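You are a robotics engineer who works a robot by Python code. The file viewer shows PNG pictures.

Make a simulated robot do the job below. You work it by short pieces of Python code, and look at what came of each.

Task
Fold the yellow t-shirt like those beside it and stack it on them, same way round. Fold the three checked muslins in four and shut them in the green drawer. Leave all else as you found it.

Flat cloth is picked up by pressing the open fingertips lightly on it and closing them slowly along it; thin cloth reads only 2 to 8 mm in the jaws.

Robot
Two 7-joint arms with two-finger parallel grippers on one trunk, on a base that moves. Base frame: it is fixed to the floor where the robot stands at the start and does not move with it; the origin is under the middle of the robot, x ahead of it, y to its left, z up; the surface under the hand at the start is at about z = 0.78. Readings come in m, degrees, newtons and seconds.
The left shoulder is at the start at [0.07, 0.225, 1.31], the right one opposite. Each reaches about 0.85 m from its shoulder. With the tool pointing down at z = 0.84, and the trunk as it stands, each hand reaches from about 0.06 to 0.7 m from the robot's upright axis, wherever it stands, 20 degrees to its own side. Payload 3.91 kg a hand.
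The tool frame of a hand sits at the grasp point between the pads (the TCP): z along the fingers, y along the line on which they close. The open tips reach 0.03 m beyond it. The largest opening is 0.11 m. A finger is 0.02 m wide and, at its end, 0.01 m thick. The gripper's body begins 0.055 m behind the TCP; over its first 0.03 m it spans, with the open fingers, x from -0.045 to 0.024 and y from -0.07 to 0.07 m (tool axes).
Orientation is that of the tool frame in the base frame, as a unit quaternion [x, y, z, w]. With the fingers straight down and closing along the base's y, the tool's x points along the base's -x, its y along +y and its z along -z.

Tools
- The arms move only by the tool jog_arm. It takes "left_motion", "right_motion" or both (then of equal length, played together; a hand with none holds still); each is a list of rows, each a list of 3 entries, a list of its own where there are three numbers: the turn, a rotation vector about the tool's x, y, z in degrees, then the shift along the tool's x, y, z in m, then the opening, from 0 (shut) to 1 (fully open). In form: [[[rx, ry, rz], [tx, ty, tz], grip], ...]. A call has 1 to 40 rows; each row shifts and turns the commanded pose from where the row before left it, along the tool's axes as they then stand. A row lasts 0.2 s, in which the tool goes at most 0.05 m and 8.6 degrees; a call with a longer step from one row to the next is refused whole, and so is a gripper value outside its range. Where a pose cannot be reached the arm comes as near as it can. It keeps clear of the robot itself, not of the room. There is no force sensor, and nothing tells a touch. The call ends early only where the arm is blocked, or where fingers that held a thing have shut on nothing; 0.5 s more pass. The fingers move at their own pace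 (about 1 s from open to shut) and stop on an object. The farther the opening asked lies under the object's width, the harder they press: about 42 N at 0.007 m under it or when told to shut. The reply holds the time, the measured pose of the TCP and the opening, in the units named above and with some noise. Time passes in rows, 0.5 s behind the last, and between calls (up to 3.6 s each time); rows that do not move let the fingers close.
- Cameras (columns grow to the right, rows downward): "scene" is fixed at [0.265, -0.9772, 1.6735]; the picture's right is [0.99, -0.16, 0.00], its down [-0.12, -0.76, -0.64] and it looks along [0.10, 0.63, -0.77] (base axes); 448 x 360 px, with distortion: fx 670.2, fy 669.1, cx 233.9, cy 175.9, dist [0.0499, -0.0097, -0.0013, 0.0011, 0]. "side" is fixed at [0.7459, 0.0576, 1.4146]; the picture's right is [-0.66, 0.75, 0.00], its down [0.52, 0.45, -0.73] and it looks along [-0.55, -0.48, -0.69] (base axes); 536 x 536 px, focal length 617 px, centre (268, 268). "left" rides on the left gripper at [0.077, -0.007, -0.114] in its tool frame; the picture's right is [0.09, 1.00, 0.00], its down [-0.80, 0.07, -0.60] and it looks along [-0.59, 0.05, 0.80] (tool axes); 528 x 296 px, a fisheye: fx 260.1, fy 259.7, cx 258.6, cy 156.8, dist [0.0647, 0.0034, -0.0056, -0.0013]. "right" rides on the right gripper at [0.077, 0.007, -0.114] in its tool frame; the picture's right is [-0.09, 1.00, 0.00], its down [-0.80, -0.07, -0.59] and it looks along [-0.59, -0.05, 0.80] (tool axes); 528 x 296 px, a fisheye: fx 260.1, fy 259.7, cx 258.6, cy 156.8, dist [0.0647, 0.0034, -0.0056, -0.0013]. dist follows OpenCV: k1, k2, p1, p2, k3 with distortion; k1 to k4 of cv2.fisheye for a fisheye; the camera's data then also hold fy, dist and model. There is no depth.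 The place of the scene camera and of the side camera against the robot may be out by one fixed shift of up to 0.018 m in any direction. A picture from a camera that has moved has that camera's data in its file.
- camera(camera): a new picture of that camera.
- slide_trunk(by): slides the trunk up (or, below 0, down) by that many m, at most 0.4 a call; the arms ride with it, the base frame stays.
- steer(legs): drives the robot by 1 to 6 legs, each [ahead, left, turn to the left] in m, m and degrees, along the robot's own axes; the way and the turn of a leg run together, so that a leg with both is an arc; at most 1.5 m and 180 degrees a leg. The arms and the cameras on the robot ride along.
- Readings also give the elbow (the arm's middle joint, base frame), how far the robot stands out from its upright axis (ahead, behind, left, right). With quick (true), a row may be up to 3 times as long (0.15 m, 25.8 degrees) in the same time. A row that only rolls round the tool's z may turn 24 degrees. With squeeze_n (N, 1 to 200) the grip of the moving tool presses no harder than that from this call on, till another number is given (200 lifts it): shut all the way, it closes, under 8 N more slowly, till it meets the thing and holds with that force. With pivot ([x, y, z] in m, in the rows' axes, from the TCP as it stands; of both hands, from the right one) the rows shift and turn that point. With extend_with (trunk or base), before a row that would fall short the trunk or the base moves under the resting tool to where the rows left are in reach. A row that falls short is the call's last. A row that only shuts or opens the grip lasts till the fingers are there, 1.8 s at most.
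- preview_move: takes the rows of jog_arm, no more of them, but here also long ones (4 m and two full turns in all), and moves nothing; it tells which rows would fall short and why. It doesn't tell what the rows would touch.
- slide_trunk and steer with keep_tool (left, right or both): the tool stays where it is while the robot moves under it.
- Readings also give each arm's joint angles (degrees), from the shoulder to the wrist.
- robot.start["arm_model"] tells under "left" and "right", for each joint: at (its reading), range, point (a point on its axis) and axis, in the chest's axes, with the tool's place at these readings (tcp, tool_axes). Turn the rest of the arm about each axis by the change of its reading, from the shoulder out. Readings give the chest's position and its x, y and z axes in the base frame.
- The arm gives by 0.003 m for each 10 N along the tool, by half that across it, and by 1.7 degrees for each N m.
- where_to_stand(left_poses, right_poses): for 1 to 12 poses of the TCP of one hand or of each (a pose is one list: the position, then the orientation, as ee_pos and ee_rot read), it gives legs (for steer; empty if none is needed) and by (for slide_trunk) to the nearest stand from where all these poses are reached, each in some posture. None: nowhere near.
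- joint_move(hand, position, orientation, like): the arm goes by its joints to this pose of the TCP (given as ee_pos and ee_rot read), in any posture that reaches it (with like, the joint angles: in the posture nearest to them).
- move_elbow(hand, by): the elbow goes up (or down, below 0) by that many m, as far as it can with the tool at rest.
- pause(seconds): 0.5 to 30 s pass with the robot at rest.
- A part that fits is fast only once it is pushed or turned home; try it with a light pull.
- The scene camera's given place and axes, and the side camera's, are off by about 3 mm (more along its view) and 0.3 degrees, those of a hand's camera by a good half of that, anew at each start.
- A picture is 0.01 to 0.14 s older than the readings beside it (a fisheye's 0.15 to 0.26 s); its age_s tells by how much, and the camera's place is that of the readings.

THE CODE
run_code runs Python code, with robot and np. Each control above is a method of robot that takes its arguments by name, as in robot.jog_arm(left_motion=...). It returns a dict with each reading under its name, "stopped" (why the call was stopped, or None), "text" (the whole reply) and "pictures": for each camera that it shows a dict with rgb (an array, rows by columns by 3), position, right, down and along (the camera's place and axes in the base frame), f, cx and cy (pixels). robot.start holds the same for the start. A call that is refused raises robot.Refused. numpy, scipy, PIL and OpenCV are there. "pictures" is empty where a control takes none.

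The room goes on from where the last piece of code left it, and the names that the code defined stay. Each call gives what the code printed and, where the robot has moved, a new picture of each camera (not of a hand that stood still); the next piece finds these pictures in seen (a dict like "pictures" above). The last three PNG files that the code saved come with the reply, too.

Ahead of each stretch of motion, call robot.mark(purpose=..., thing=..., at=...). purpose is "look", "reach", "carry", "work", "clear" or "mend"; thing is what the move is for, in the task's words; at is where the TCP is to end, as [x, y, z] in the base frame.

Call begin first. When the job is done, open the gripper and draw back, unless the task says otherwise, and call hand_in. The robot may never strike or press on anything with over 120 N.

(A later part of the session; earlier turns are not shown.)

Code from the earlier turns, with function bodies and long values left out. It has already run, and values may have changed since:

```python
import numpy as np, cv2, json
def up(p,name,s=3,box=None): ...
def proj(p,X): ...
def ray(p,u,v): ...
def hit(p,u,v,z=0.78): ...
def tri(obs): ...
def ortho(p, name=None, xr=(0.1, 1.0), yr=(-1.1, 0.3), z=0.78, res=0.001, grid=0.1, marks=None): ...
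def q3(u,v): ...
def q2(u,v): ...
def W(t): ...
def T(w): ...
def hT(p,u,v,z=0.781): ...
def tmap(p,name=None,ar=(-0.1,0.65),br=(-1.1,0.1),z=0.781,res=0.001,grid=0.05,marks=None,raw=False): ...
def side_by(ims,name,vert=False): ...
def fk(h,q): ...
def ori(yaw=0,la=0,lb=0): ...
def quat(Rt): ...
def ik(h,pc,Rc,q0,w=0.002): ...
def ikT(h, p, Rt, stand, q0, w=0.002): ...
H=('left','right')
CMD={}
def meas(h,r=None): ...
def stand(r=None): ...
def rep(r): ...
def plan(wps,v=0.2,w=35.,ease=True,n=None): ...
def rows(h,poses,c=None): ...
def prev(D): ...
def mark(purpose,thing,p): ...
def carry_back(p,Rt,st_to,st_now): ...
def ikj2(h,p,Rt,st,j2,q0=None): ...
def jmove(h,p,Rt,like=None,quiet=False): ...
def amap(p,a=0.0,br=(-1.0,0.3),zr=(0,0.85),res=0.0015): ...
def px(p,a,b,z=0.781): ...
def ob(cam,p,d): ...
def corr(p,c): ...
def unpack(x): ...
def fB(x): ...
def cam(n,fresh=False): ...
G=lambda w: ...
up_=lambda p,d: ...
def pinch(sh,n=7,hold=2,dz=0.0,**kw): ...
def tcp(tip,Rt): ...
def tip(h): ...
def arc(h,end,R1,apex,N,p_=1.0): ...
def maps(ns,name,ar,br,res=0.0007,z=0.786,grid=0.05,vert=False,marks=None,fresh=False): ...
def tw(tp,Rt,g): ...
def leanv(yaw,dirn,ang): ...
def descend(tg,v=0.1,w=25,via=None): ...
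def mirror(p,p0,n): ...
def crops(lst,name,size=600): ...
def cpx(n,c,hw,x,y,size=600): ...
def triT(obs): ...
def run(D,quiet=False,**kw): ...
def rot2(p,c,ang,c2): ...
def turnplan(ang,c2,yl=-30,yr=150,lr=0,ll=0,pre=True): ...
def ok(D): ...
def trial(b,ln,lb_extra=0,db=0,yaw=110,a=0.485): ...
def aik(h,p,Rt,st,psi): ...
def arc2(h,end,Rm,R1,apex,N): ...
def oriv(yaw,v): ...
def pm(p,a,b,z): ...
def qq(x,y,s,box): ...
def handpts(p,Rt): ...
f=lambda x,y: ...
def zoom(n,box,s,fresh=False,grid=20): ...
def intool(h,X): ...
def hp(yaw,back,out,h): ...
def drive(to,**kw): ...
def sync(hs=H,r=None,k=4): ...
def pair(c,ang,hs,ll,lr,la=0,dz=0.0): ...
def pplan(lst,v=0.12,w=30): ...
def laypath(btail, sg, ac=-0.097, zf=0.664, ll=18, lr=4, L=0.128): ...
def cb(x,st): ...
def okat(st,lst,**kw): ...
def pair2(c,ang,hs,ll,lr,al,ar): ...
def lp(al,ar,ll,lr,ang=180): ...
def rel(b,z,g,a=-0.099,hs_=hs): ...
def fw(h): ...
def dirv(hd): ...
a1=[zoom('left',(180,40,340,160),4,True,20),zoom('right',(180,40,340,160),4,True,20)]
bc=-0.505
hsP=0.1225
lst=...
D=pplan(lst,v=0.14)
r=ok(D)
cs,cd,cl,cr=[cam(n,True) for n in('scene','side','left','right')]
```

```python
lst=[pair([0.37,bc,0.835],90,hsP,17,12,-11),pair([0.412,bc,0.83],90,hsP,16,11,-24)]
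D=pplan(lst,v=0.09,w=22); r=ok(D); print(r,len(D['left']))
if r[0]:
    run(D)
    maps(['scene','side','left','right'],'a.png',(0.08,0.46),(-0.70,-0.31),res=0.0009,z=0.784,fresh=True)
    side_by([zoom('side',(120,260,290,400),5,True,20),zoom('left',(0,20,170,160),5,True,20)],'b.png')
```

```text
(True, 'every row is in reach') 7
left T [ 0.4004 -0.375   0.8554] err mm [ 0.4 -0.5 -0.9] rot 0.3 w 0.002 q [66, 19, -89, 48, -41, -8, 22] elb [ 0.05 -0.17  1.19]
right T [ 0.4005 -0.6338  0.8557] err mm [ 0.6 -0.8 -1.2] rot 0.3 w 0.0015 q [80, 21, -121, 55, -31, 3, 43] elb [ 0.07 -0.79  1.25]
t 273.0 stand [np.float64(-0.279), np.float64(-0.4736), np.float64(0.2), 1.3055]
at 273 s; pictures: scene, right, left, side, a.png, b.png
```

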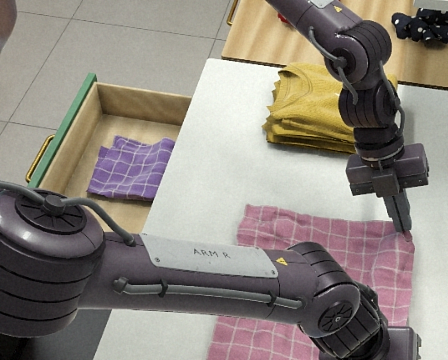

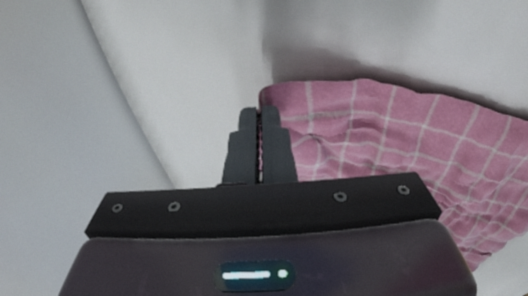

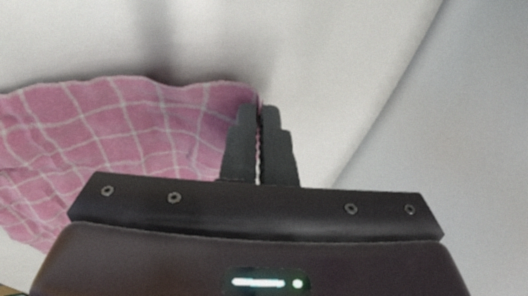

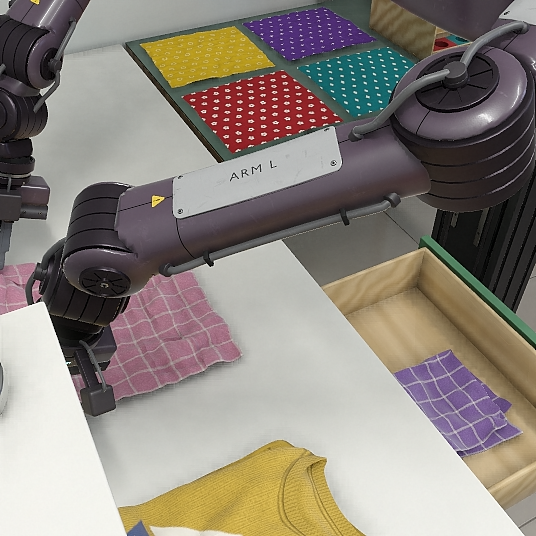

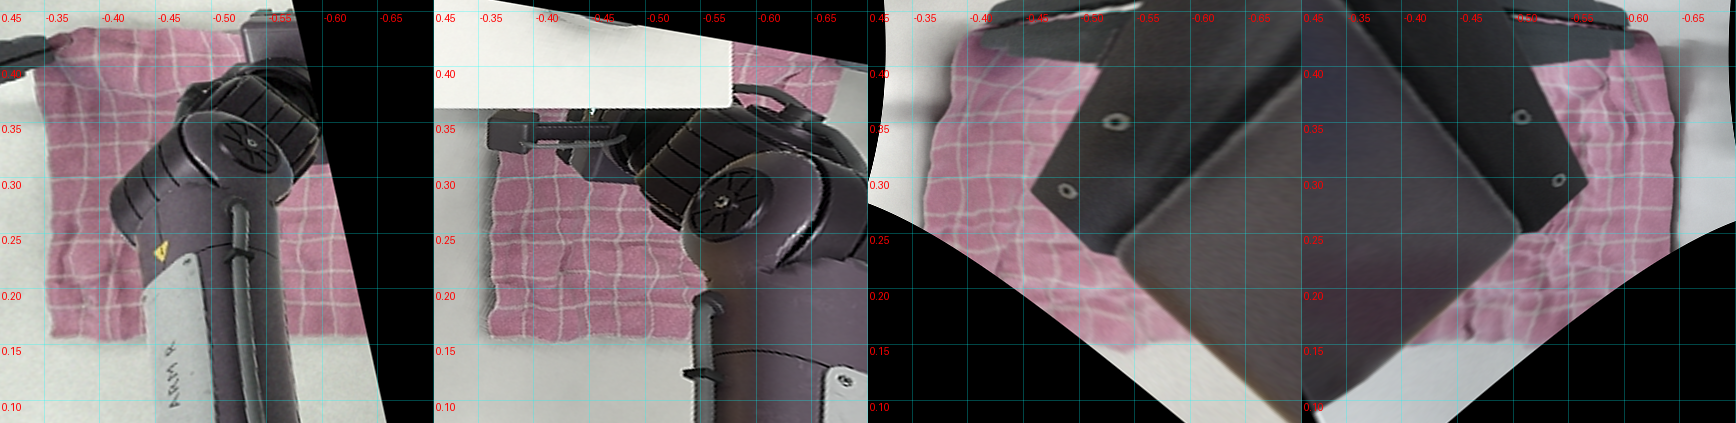

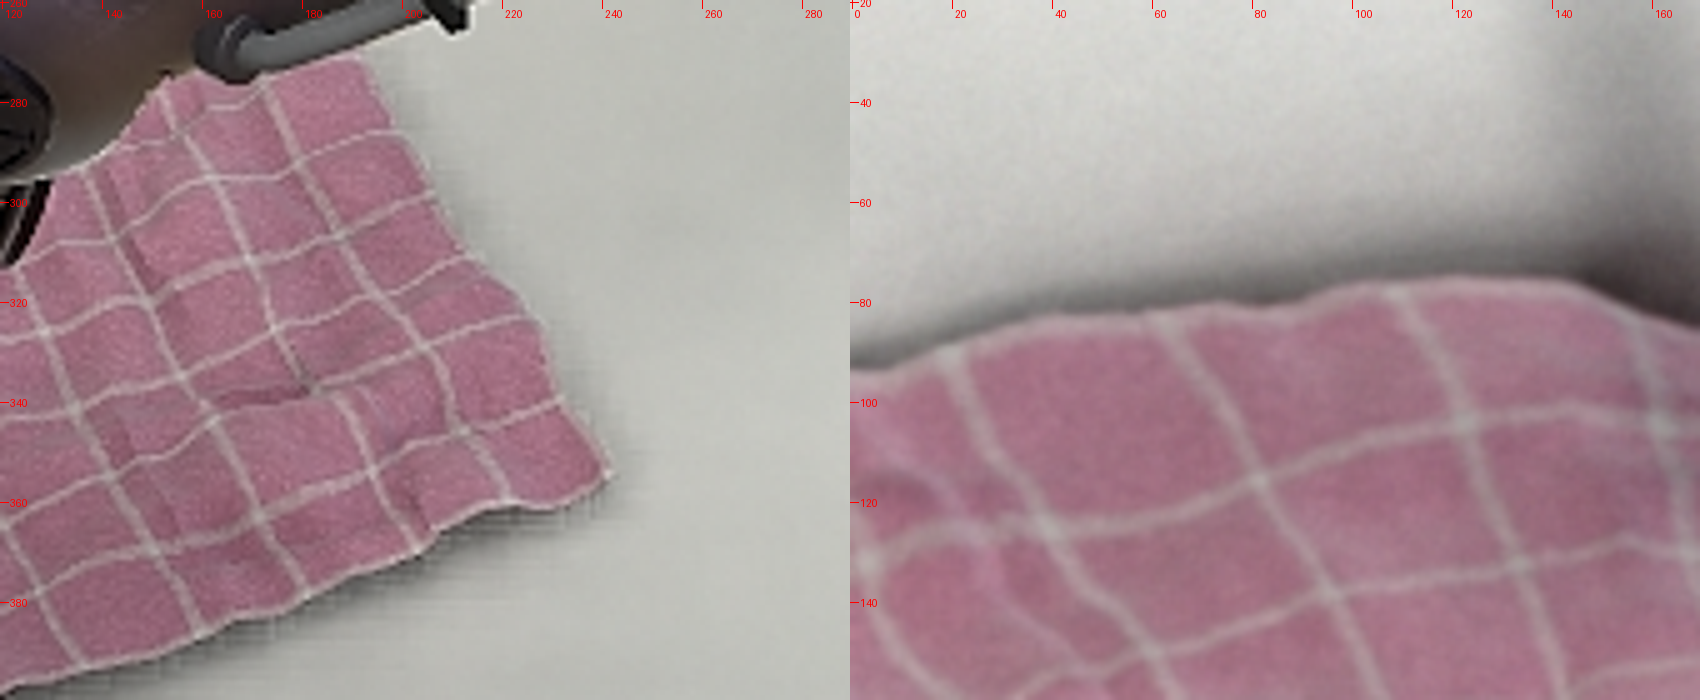

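```python
bc=-0.501
lst=[pair([0.385,-0.504,0.862],90,hsP,16,11,-24),pair([0.335,-0.503,0.885],90,hsP,16,11,-24),pair([0.28,bc,0.884],90,hsP,15,11,-25),pair([0.23,bc,0.858],90,hsP,14,11,-27),pair([0.198,bc,0.822],90,hsP,13,10,-29),pair([0.186,bc,0.80],90,hsP,12,10,-30)]
D=pplan(lst,v=0.11,w=22); r=ok(D); print(r,len(D['left']))
print(handpts(*lst[-1][0][:2])[8:].round(3))
if r[0]:
    mark('work','pink muslin',[0.17,bc,0.825]); run(D)
    maps(['scene','side','left','right'],'a.png',(0.08,0.36),(-0.70,-0.31),res=0.0009,z=0.786,fresh=True)
    side_by([zoom('left',(170,30,400,190),4,True,20),zoom('right',(120,30,350,190),4,True,20)],'b.png')
```

```text
(True, 'every row is in reach') 15
[[ 0.104 -0.298  0.875]
 [ 0.079 -0.288  0.917]
 [ 0.156 -0.294  0.904]
 [ 0.131 -0.284  0.947]
 [ 0.106 -0.249  0.865]
 [ 0.082 -0.239  0.907]
 [ 0.158 -0.245  0.894]
 [ 0.134 -0.236  0.937]]
left T [ 0.1724 -0.3723  0.825 ] err mm [ 1.3  0.2 -0.4] rot 0.2 w 0.002 q [54, 46, -100, 105, -19, -42, 27] elb [-0.03 -0.05  1.17]
right T [ 0.1722 -0.629   0.825 ] err mm [ 1.1 -0.5 -0.5] rot 0.3 w 0.0015 q [74, 47, -125, 107, -15, -38, 37] elb [-0.   -0.91  1.23]
t 277.3 stand [np.float64(-0.279), np.float64(-0.4736), np.float64(0.2), 1.3038]
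at 277 s; pictures: scene, right, left, side, a.png, b.png
```

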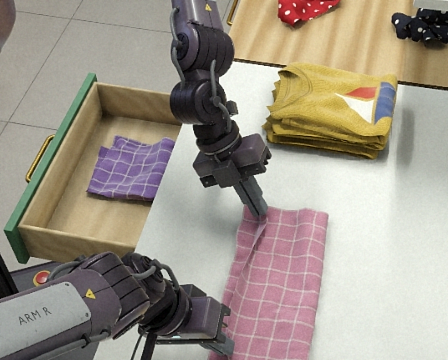

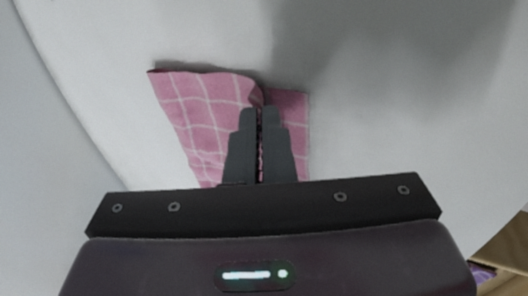

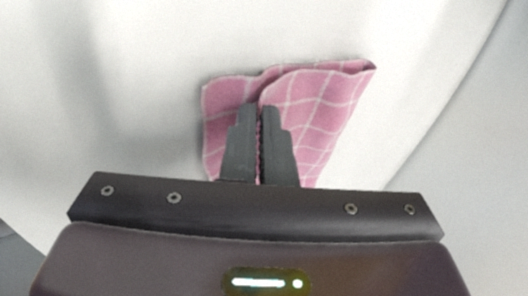

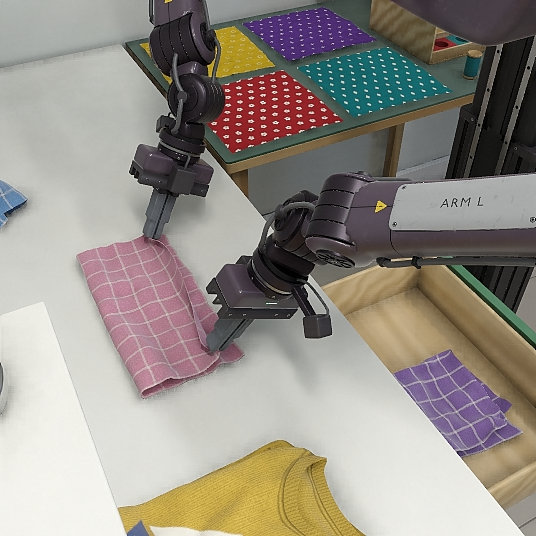

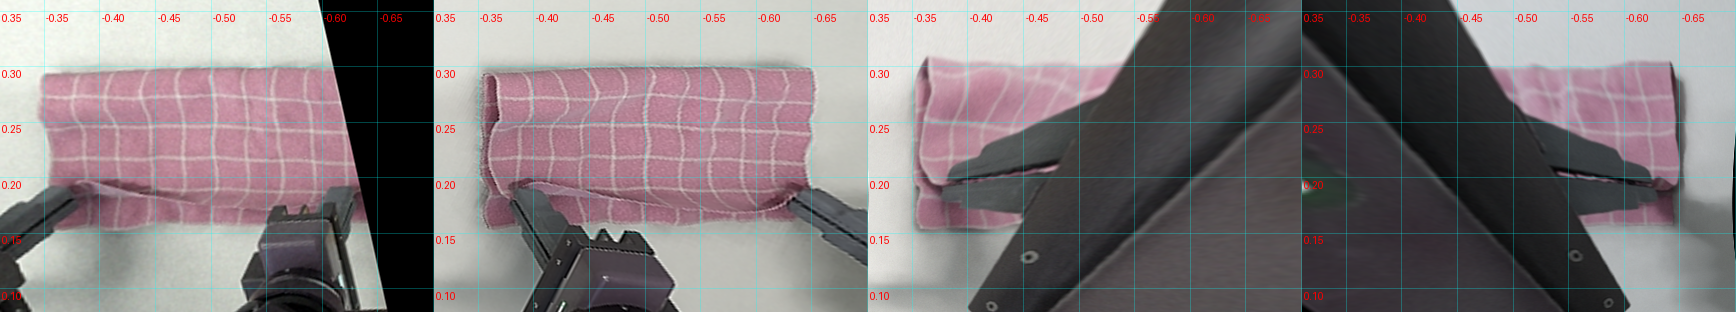

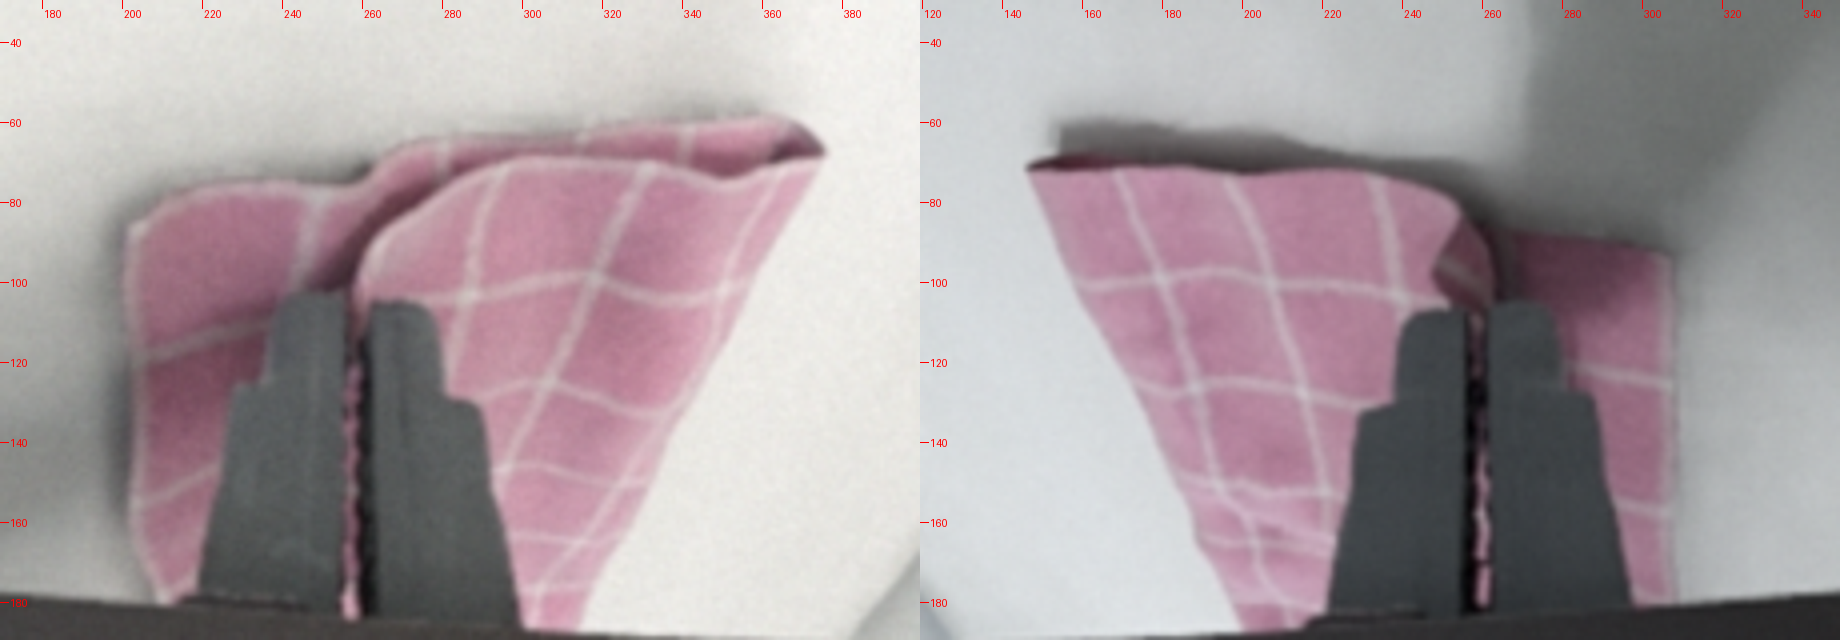

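```python
def pg(c,ang,hs_,ll,lr,la,w):
    L,Rr=pair(c,ang,hs_,ll,lr,la); return (L[0],L[1],G(w)),(Rr[0],Rr[1],G(w))
def seqD(seq): return {'left':[s[0] for s in seq],'right':[s[1] for s in seq]}
seq=[pg([a,bc,z],90,hsP,12,10,-30,w) for a,z,w in((0.184,0.796,0.004),(0.183,0.795,0.012),(0.182,0.796,0.016),(0.178,0.796,0.016),(0.171,0.796,0.016),(0.162,0.797,0.016),(0.151,0.799,0.016),(0.14,0.808,0.018),(0.135,0.83,0.022),(0.138,0.858,0.026),(0.143,0.875,0.03))]
D=seqD(seq); r=ok(D); print(r)
if r[0]:
    mark('clear','pink muslin',[0.13,bc,0.90]); run(D)
    maps(['scene','side','left','right'],'a.png',(0.10,0.34),(-0.68,-0.32),res=0.0008,z=0.786,fresh=True)
    side_by([zoom('side',(60,220,260,410),4,True,20),zoom('scene',(190,190,350,360),4,True,20)],'b.png')
```

```text
(True, 'every row is in reach')
left T [ 0.1288 -0.3724  0.9   ] err mm [ 0.7  0.2 -0.4] rot 0.3 w 0.0302 q [57, 54, -95, 122, -33, -50, 37] elb [-0.05 -0.02  1.2 ]
right T [ 0.1299 -0.6285  0.9001] err mm [ 1.8 -0.1 -0.4] rot 0.4 w 0.0295 q [76, 58, -117, 124, -27, -45, 40] elb [-0.04 -0.95  1.25]
t 279.8 stand [np.float64(-0.279), np.float64(-0.4736), np.float64(0.2), 1.3049]
at 280 s; pictures: scene, right, left, side, a.png, b.png
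```

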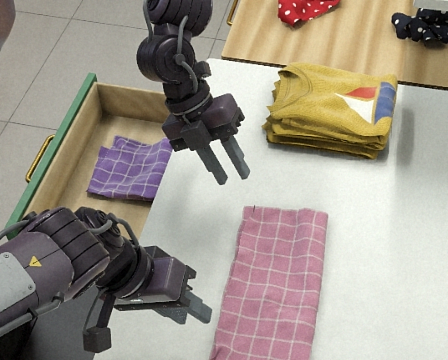

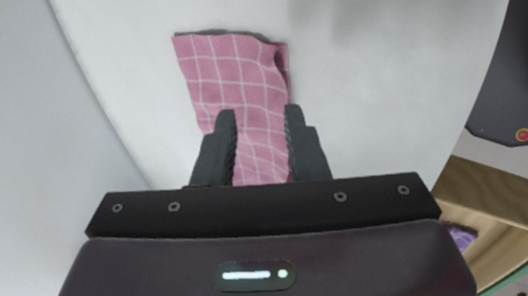

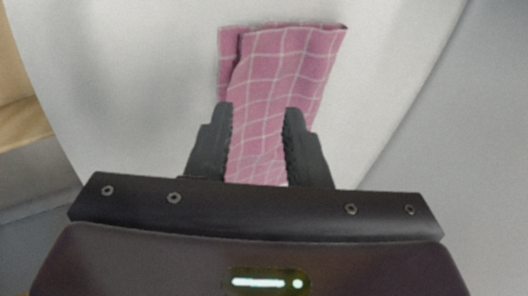

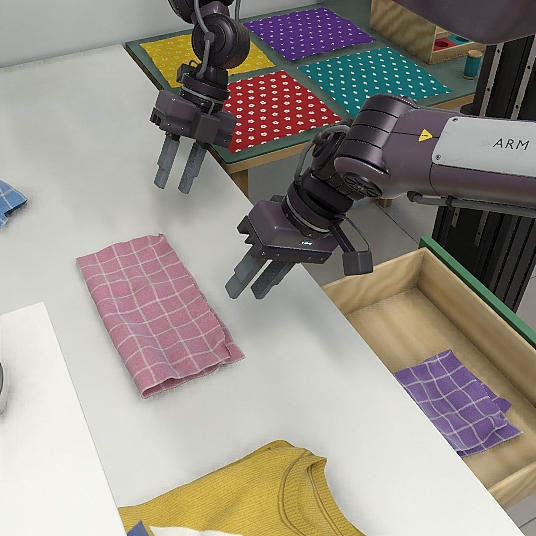

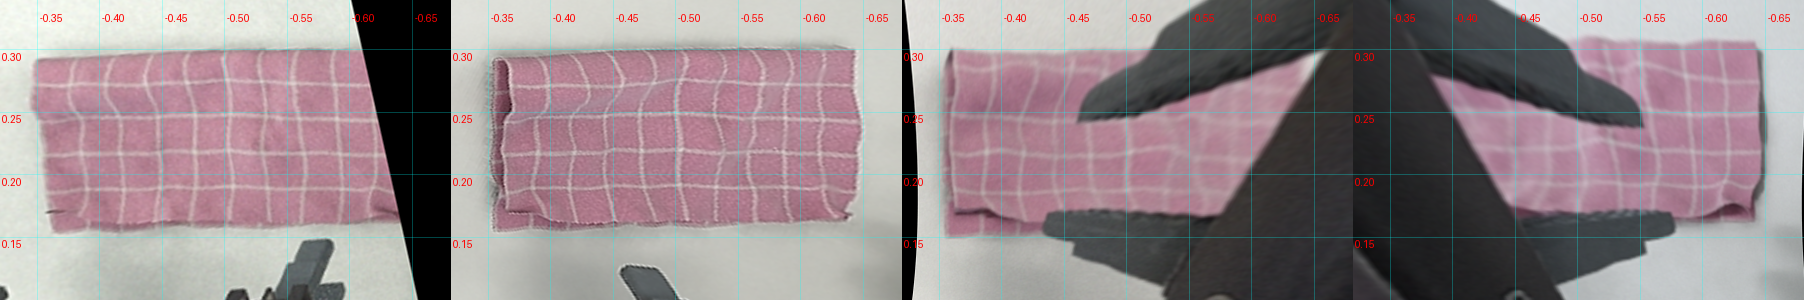

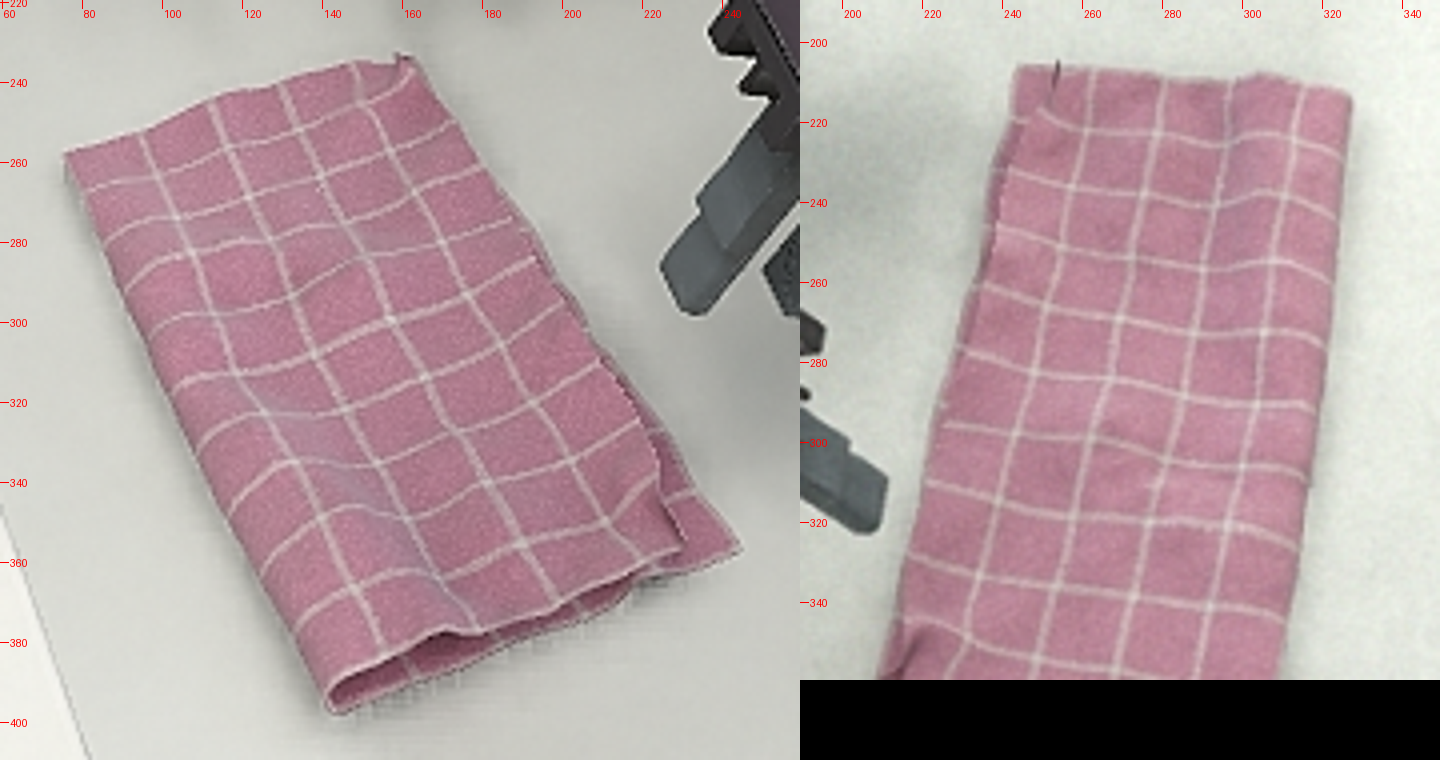

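```python
cM=np.array([0.230,-0.5005]); hs=0.047; angM=181.0
def ridge(c,ang,ll,lr,w,z2=0.7823,press=0.0016):
    L,Rr=pair([*c,0],ang,hs,ll,lr)
    out={}
    for h,x,ln in(('left',L,ll),('right',Rr,lr)):
        t=x[0]+0.03*x[1][:,2]; t[2]=z2+0.01*abs(np.sin(np.radians(ln)))-press; out[h]=(t,x[1],G(w))
    return out
for ll_,lr_ in((22,3),(25,0),(28,-3),(30,-6)):
    tg=ridge(cM,angM,ll_,lr_,0.042)
    via={'left':[tw([0.155,-0.42,0.865],oriv(-45,(-24,6)),G(0.036)),tw(up_(tg['left'][0],0.04),tg['left'][1],G(0.042))],
         'right':[tw([0.235,-0.585,0.865],oriv(135,(-12,-8)),G(0.036)),tw(up_(tg['right'][0],0.04),tg['right'][1],G(0.042))]}
    D=descend(tg,v=0.15,w=42,via=via)
    D2={h:D[h]+[tw(up_(tg[h][0],z),tg[h][1],0) for z in(0.02,0.06,0.10,0.14,0.16)] for h in H}
    r=ok(D2); print(ll_,lr_,len(D['left']),r[0],'' if r[0] else r[1])
```

```text
22 3 18 True 
25 0 18 True 
28 -3 18 True 
30 -6 18 True
at 280 s; pictures: scene, side
```

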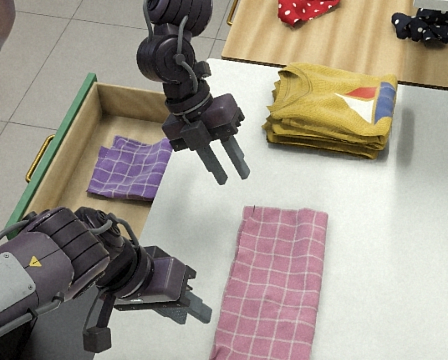

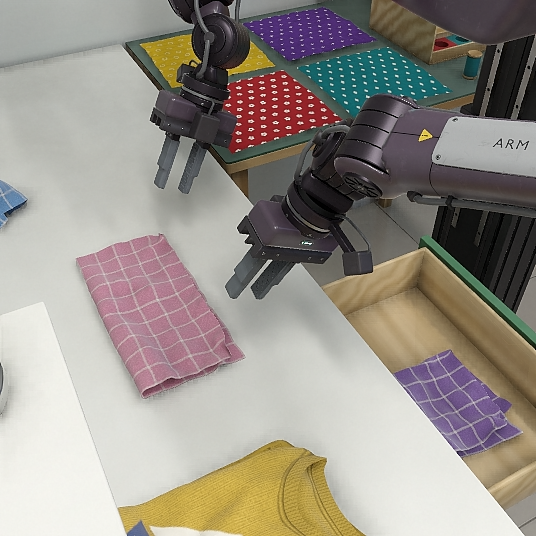

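```python
cM=np.array([0.230,-0.499]); ll_,lr_=22,3
tg=ridge(cM,angM,ll_,lr_,0.042)
via={'left':[tw([0.155,-0.42,0.865],oriv(-45,(-24,6)),G(0.036)),tw(up_(tg['left'][0],0.04),tg['left'][1],G(0.042))],
     'right':[tw([0.235,-0.585,0.865],oriv(135,(-12,-8)),G(0.036)),tw(up_(tg['right'][0],0.04),tg['right'][1],G(0.042))]}
D=descend(tg,v=0.15,w=42,via=via); r=ok(D); print(r)
if r[0]:
    mark('reach','pink muslin',tcp(tg['right'][0],tg['right'][1])); run(D)
    a1=[zoom('left',(180,40,340,160),4,True,20),zoom('right',(180,40,340,160),4,True,20)]
    pinch({'left':(0,0),'right':(0,0)},n=8)
    a2=[zoom('left',(180,40,340,160),4,True,20),zoom('right',(180,40,340,160),4,True,20)]
    side_by(a1,'a.png'); side_by(a2,'b.png')
```

```text
(True, 'every row is in reach')
left T [ 0.1729 -0.4999  0.8129] err mm [1.2 0.1 0.6] rot 0.2 w 0.0402 q [41, 13, -76, 81, -54, -63, 126] elb [-0.01 -0.2   1.09]
right T [ 0.2814 -0.4968  0.8123] err mm [2.8 1.3 1.1] rot 0.2 w 0.0406 q [74, -11, -129, 30, -58, 22, -38] elb [ 0.07 -0.63  1.21]
t 283.8 stand [np.float64(-0.279), np.float64(-0.4736), np.float64(0.2), 1.3058]
[]
STOPPED stopped in row 7 (right hand): the held thing left the tool; the commanded pose is now the measured one
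clock: 287.6
left_ee_pos: [0.3559, -0.446, 0.8132]
left_ee_rot: [0.176, 0.965, -0.034, 0.19]
left_gripper_width: 0.0043
left_joint angles: [41.2, 13.4, -75.9, 81.3, -53.8, -63.2, 126.3]
left_elbow: [0.293, -0.098, 1.086]
right_ee_pos: [0.4594, -0.4825, 0.8126]
right_ee_rot: [0.984, -0.176, -0.027, -0.004]
right_gripper_width: 0.0057
right_joint angles: [73.9, -11.9, -129.6, 29.0, -58.7, 23.7, -38.7]
right_elbow: [0.211, -0.52, 1.213]
left joints allow a turn about the tool's z of: [360.0, -170.0]
right joints allow a turn about the tool's z of: [80.0, -150.0]
trunk travel left (down, up): [-0.801, 0.139]
robot x, y, heading: [-0.0552, -0.2555, -21.3]
stands out: [0.67, 0.26, 0.35, 0.29]
chest position: [-0.0524, -0.259, 1.3055]
chest axes: [[0.9319, -0.3627, -0.0043], [0.3627, 0.9319, -0.0003], [0.0041, -0.0013, 1.0]]
stopped in row 7 (right hand): the held thing left the tool; the commanded pose is now the measured one
left T [ 0.1733 -0.5003  0.8132] err mm [ 1.5 -0.3  0.9] rot 0.3 w 0.0043 q [41, 13, -76, 81, -54, -63, 126] elb [-0.01 -0.2   1.09]
right T [ 0.283  -0.4963  0.8126] err mm [4.4 1.8 1.4] rot 0.3 w 0.0057 q [74, -12, -130, 29, -59, 24, -39] elb [ 0.07 -0.62  1.21]
t 287.6 stand [np.float64(-0.279), np.float64(-0.4737), np.float64(0.2), 1.3055]
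Traceback (most recent call last):
  File "code135", line 9, in <module>
    pinch({'left':(0,0),'right':(0,0)},n=8)
    ~~~~~^^^^^^^^^^^^^^^^^^^^^^^^^^^^^^^^^^
  File "code17", line 8, in pinch
    return run(D,**kw)
  File "code36", line 9, in run
    print([l for l in r['text'].split('\n') if 'reach' in l]); rep(r); sync(D.keys(),r); raise RuntimeError('stopped')
                                                                                         ^^^^^^^^^^^^^^^^^^^^^^^^^^^^^
RuntimeError: stopped
at 288 s; pictures: scene, right, left, side
```

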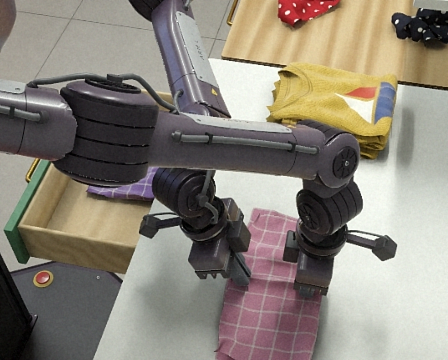

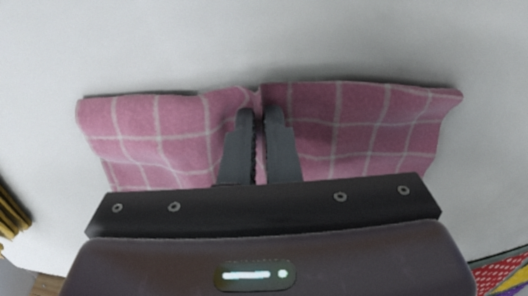

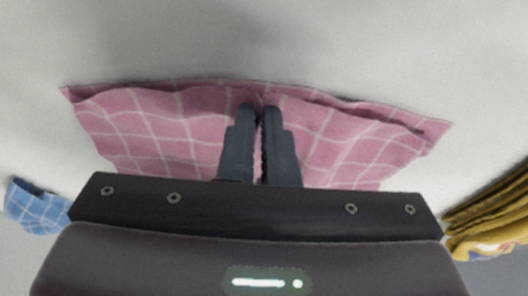

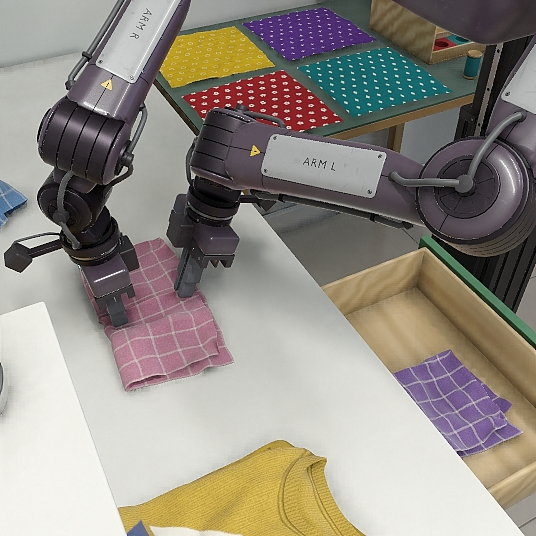

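```python
D={h:[(CMD[h][0],CMD[h][1],0.0)] for h in H}
run(D)
a2=[zoom('left',(180,40,340,160),5,True,20),zoom('right',(180,40,340,160),5,True,20)]
side_by(a1,'a.png'); side_by(a2,'b.png')
```

```text
left T [ 0.1732 -0.5005  0.813 ] err mm [-0.1 -0.2 -0.2] rot 0.1 w 0.0018 q [41, 13, -76, 81, -54, -63, 126] elb [-0.01 -0.2   1.09]
right T [ 0.2818 -0.4977  0.8126] err mm [-1.2 -1.4  0. ] rot 0.0 w 0.0025 q [74, -11, -129, 30, -59, 23, -39] elb [ 0.07 -0.63  1.22]
t 288.9 stand [np.float64(-0.279), np.float64(-0.4736), np.float64(0.2), 1.3057]
at 289 s; pictures: scene, right, side, a.png, b.png
```

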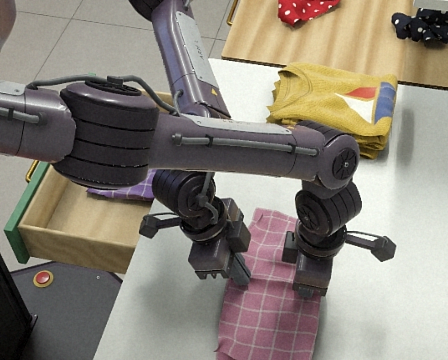

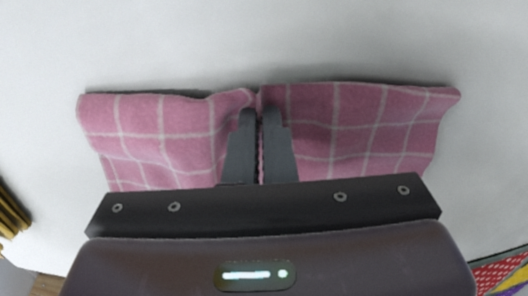

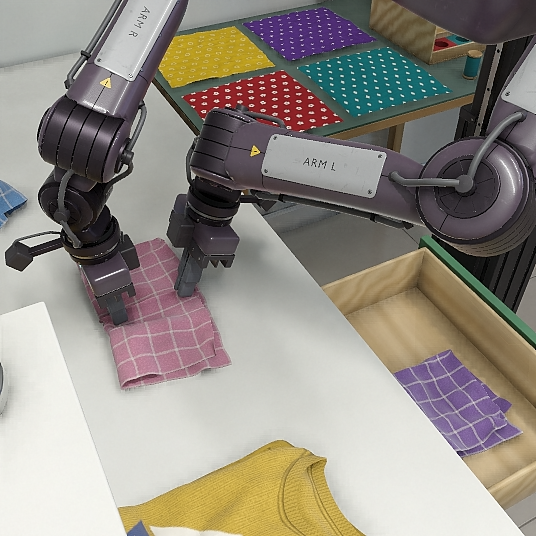

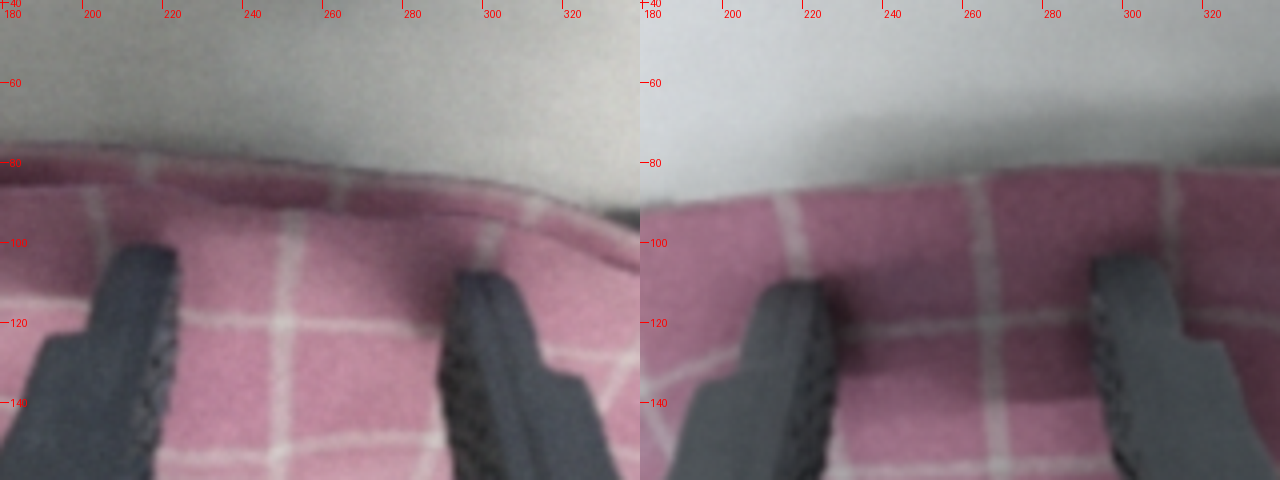

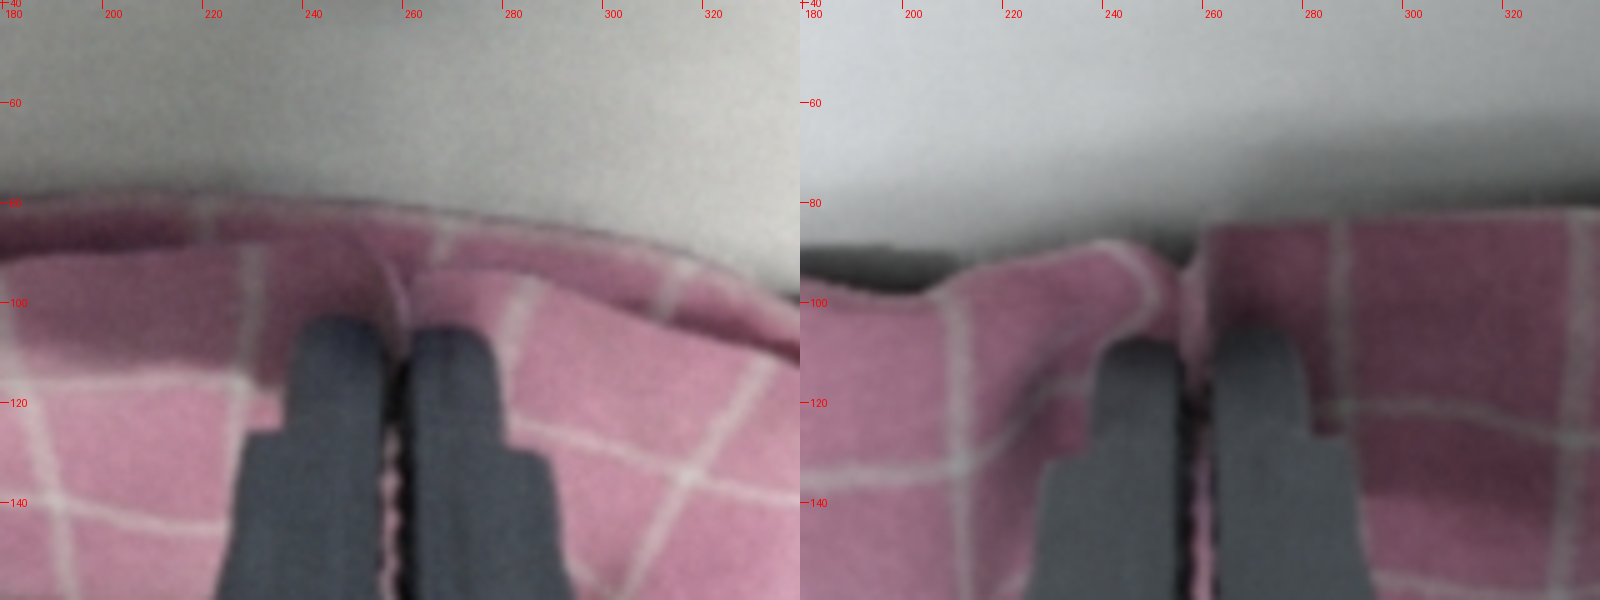

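```python
t0_=tip('left').copy(); RLm=CMD['left'][1]; print(t0_,tg['left'][0])
tn=tg['left'][0]+[-0.0065,0.0,-0.0012]
tz=np.r_[t0_[:2],tg['left'][0][2]]
seq=[tw(tz,RLm,G(w)) for w in(0.012,0.022,0.032,0.042,0.042)]+[tw(up_(tz,0.006)+[-0.002,0,0],RLm,G(0.044)),tw(up_(tn,0.007),RLm,G(0.044)),tw(up_(tn,0.002),RLm,G(0.044)),tw(tn,RLm,G(0.044))]
D={'left':seq}; r=ok(D); print(r)
if r[0]:
    mark('mend','pink muslin',tcp(tn,RLm)); run(D)
    side_by([zoom('left',(150,40,370,160),5,True,20),zoom('side',(130,260,250,390),5,True,20)],'a.png')
```

```text
[ 0.1846814  -0.50008858  0.78543657] [ 0.18300716 -0.49982026  0.78444607]
(True, 'every row is in reach')
left T [ 0.1652 -0.4999  0.8128] err mm [0.1 0.1 1.8] rot 0.3 w 0.0424 q [40, 14, -76, 83, -53, -64, 126] elb [-0.02 -0.2   1.08]
right T [ 0.2809 -0.4979  0.8127] err mm [-2.1 -1.6  0.1] rot 0.0 w 0.0025 q [74, -11, -129, 31, -59, 23, -38] elb [ 0.07 -0.63  1.22]
t 292.0 stand [np.float64(-0.279), np.float64(-0.4736), np.float64(0.2), 1.3058]
at 292 s; pictures: scene, left, side, a.png
```

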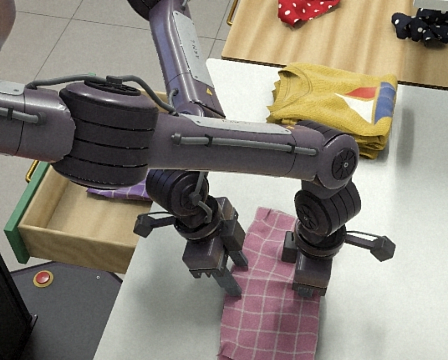

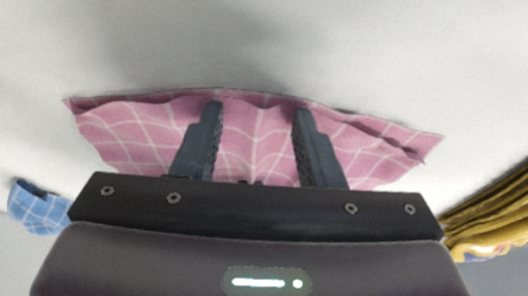

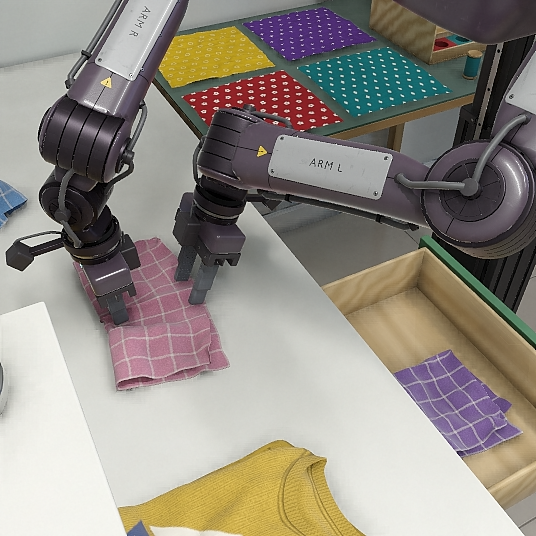

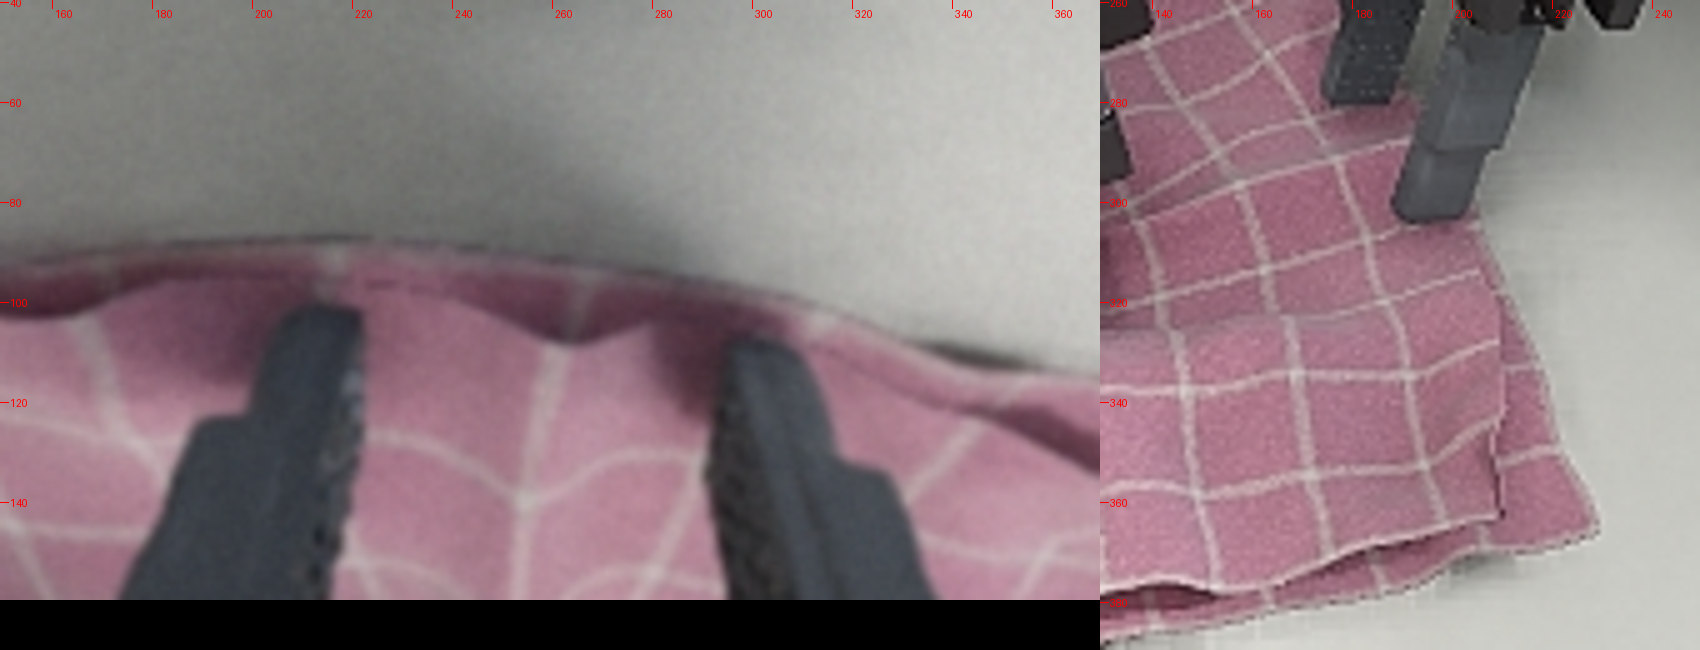

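```python
tn2=tn+[-0.0098,0,-0.0003]
seq=[tw(up_(tn,0.007)+[-0.002,0,0],RLm,G(0.044)),tw(up_(tn2,0.007),RLm,G(0.044)),tw(up_(tn2,0.002),RLm,G(0.044)),tw(tn2,RLm,G(0.044))]
run({'left':seq})
a1=[zoom('left',(150,40,370,160),4,True,20)]
try: pinch({'left':(0,0)},n=8)
except RuntimeError: run({'left':[(CMD['left'][0],CMD['left'][1],0.0)]})
side_by(a1+[zoom('left',(150,40,370,160),4,True,20)],'a.png'); zoom('side',(100,230,250,400),5,True,20).save('b.png')
```

```text
left T [ 0.1553 -0.5     0.812 ] err mm [0.  0.1 1.3] rot 0.2 w 0.0423 q [39, 15, -76, 84, -53, -65, 127] elb [-0.02 -0.19  1.08]
right T [ 0.281  -0.4982  0.8128] err mm [-2.  -1.8  0.2] rot 0.0 w 0.0025 q [74, -11, -129, 31, -59, 23, -38] elb [ 0.07 -0.63  1.22]
t 293.3 stand [np.float64(-0.279), np.float64(-0.4736), np.float64(0.2), 1.3057]
left T [ 0.1553 -0.5008  0.812 ] err mm [-0.1 -0.8  1.3] rot 0.2 w 0.0015 q [39, 14, -76, 84, -53, -66, 127] elb [-0.02 -0.19  1.08]
right T [ 0.281  -0.4982  0.8127] err mm [-2.  -1.8  0.1] rot 0.1 w 0.0025 q [74, -11, -129, 31, -59, 23, -38] elb [ 0.07 -0.63  1.22]
t 297.4 stand [np.float64(-0.279), np.float64(-0.4736), np.float64(0.2), 1.3057]
at 297 s; pictures: scene, left, side, a.png, b.png
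```

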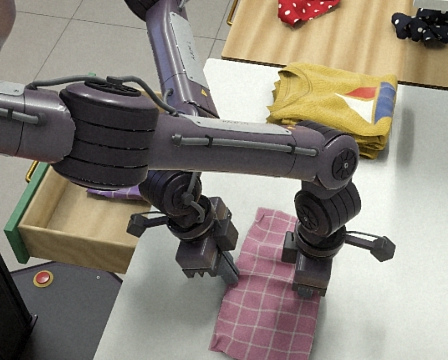

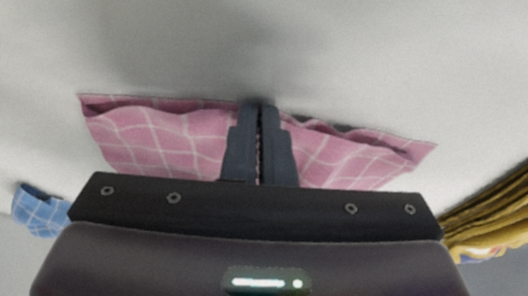

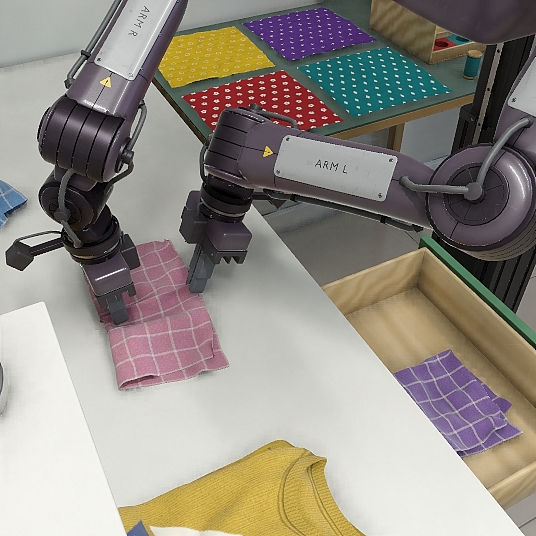

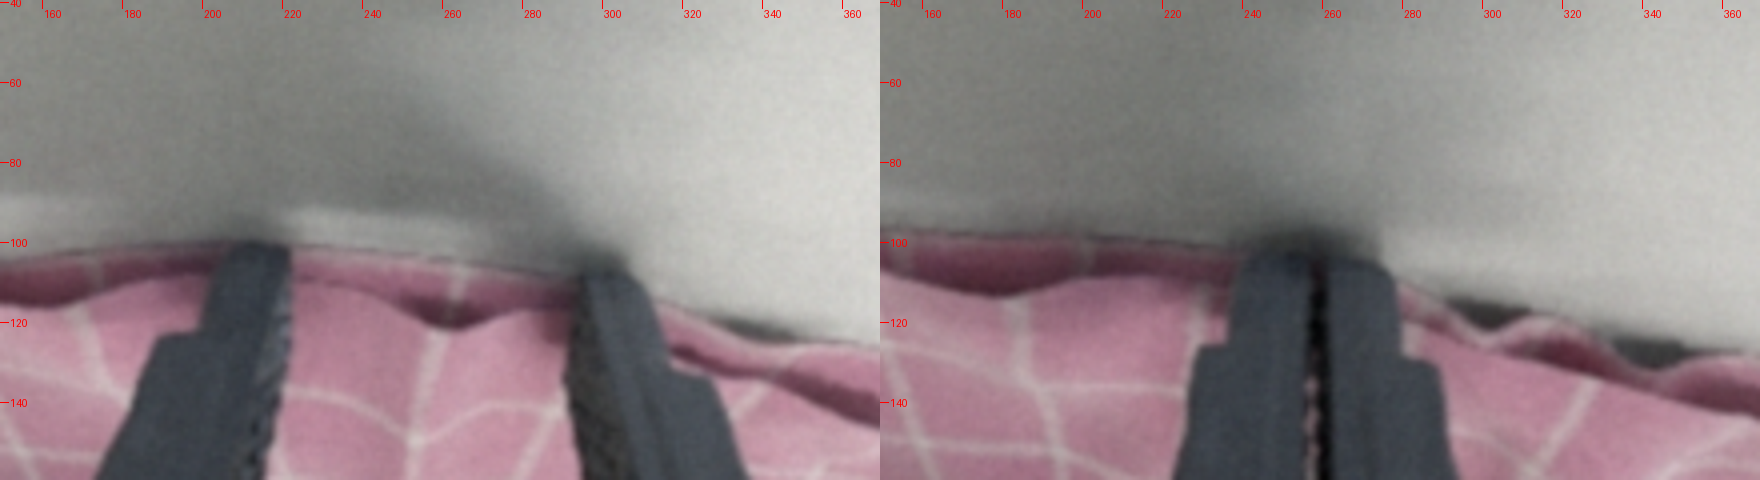

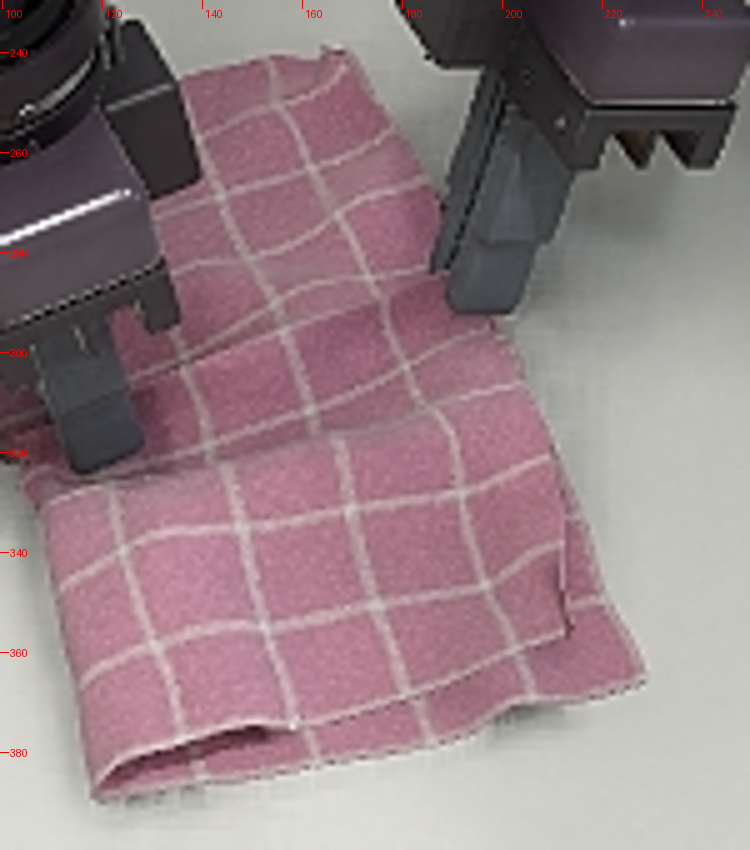

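```python
tL0,tR0=tip('left').copy(),tip('right').copy(); RRm=CMD['right'][1]; print(tL0,tR0)
D=plan({'left':[tw(tL0+[0.002,0,0.04],RLm,0)],'right':[tw(tR0+[-0.003,-0.002,0.042],RRm,0)]},v=0.06); r=ok(D); print(r)
if r[0]:
    mark('work','pink muslin',tcp(tR0+[0,0,0.04],RRm)); run(D)
    side_by([zoom('left',(90,10,430,170),3,True,20),zoom('right',(90,10,430,170),3,True,20)],'a.png')
    side_by([zoom('side',(80,220,250,400),4,True,20),zoom('scene',(190,190,350,360),4,True,20)],'b.png')
```

```text
[ 0.16670716 -0.49982026  0.78294607] [ 0.28135749 -0.49640168  0.7826447 ]
(True, 'every row is in reach')
left T [ 0.1578 -0.5006  0.8502] err mm [ 0.4 -0.6 -0.5] rot 0.3 w 0.0015 q [37, 13, -67, 88, -67, -71, 132] elb [-0.03 -0.2   1.07]
right T [ 0.2782 -0.5     0.8548] err mm [-1.8 -1.7  0.2] rot 0.1 w 0.0025 q [81, -4, -123, 44, -62, 18, -36] elb [ 0.08 -0.66  1.25]
t 299.6 stand [np.float64(-0.279), np.float64(-0.4736), np.float64(0.2), 1.306]
at 300 s; pictures: scene, right, left, side, b.png
```

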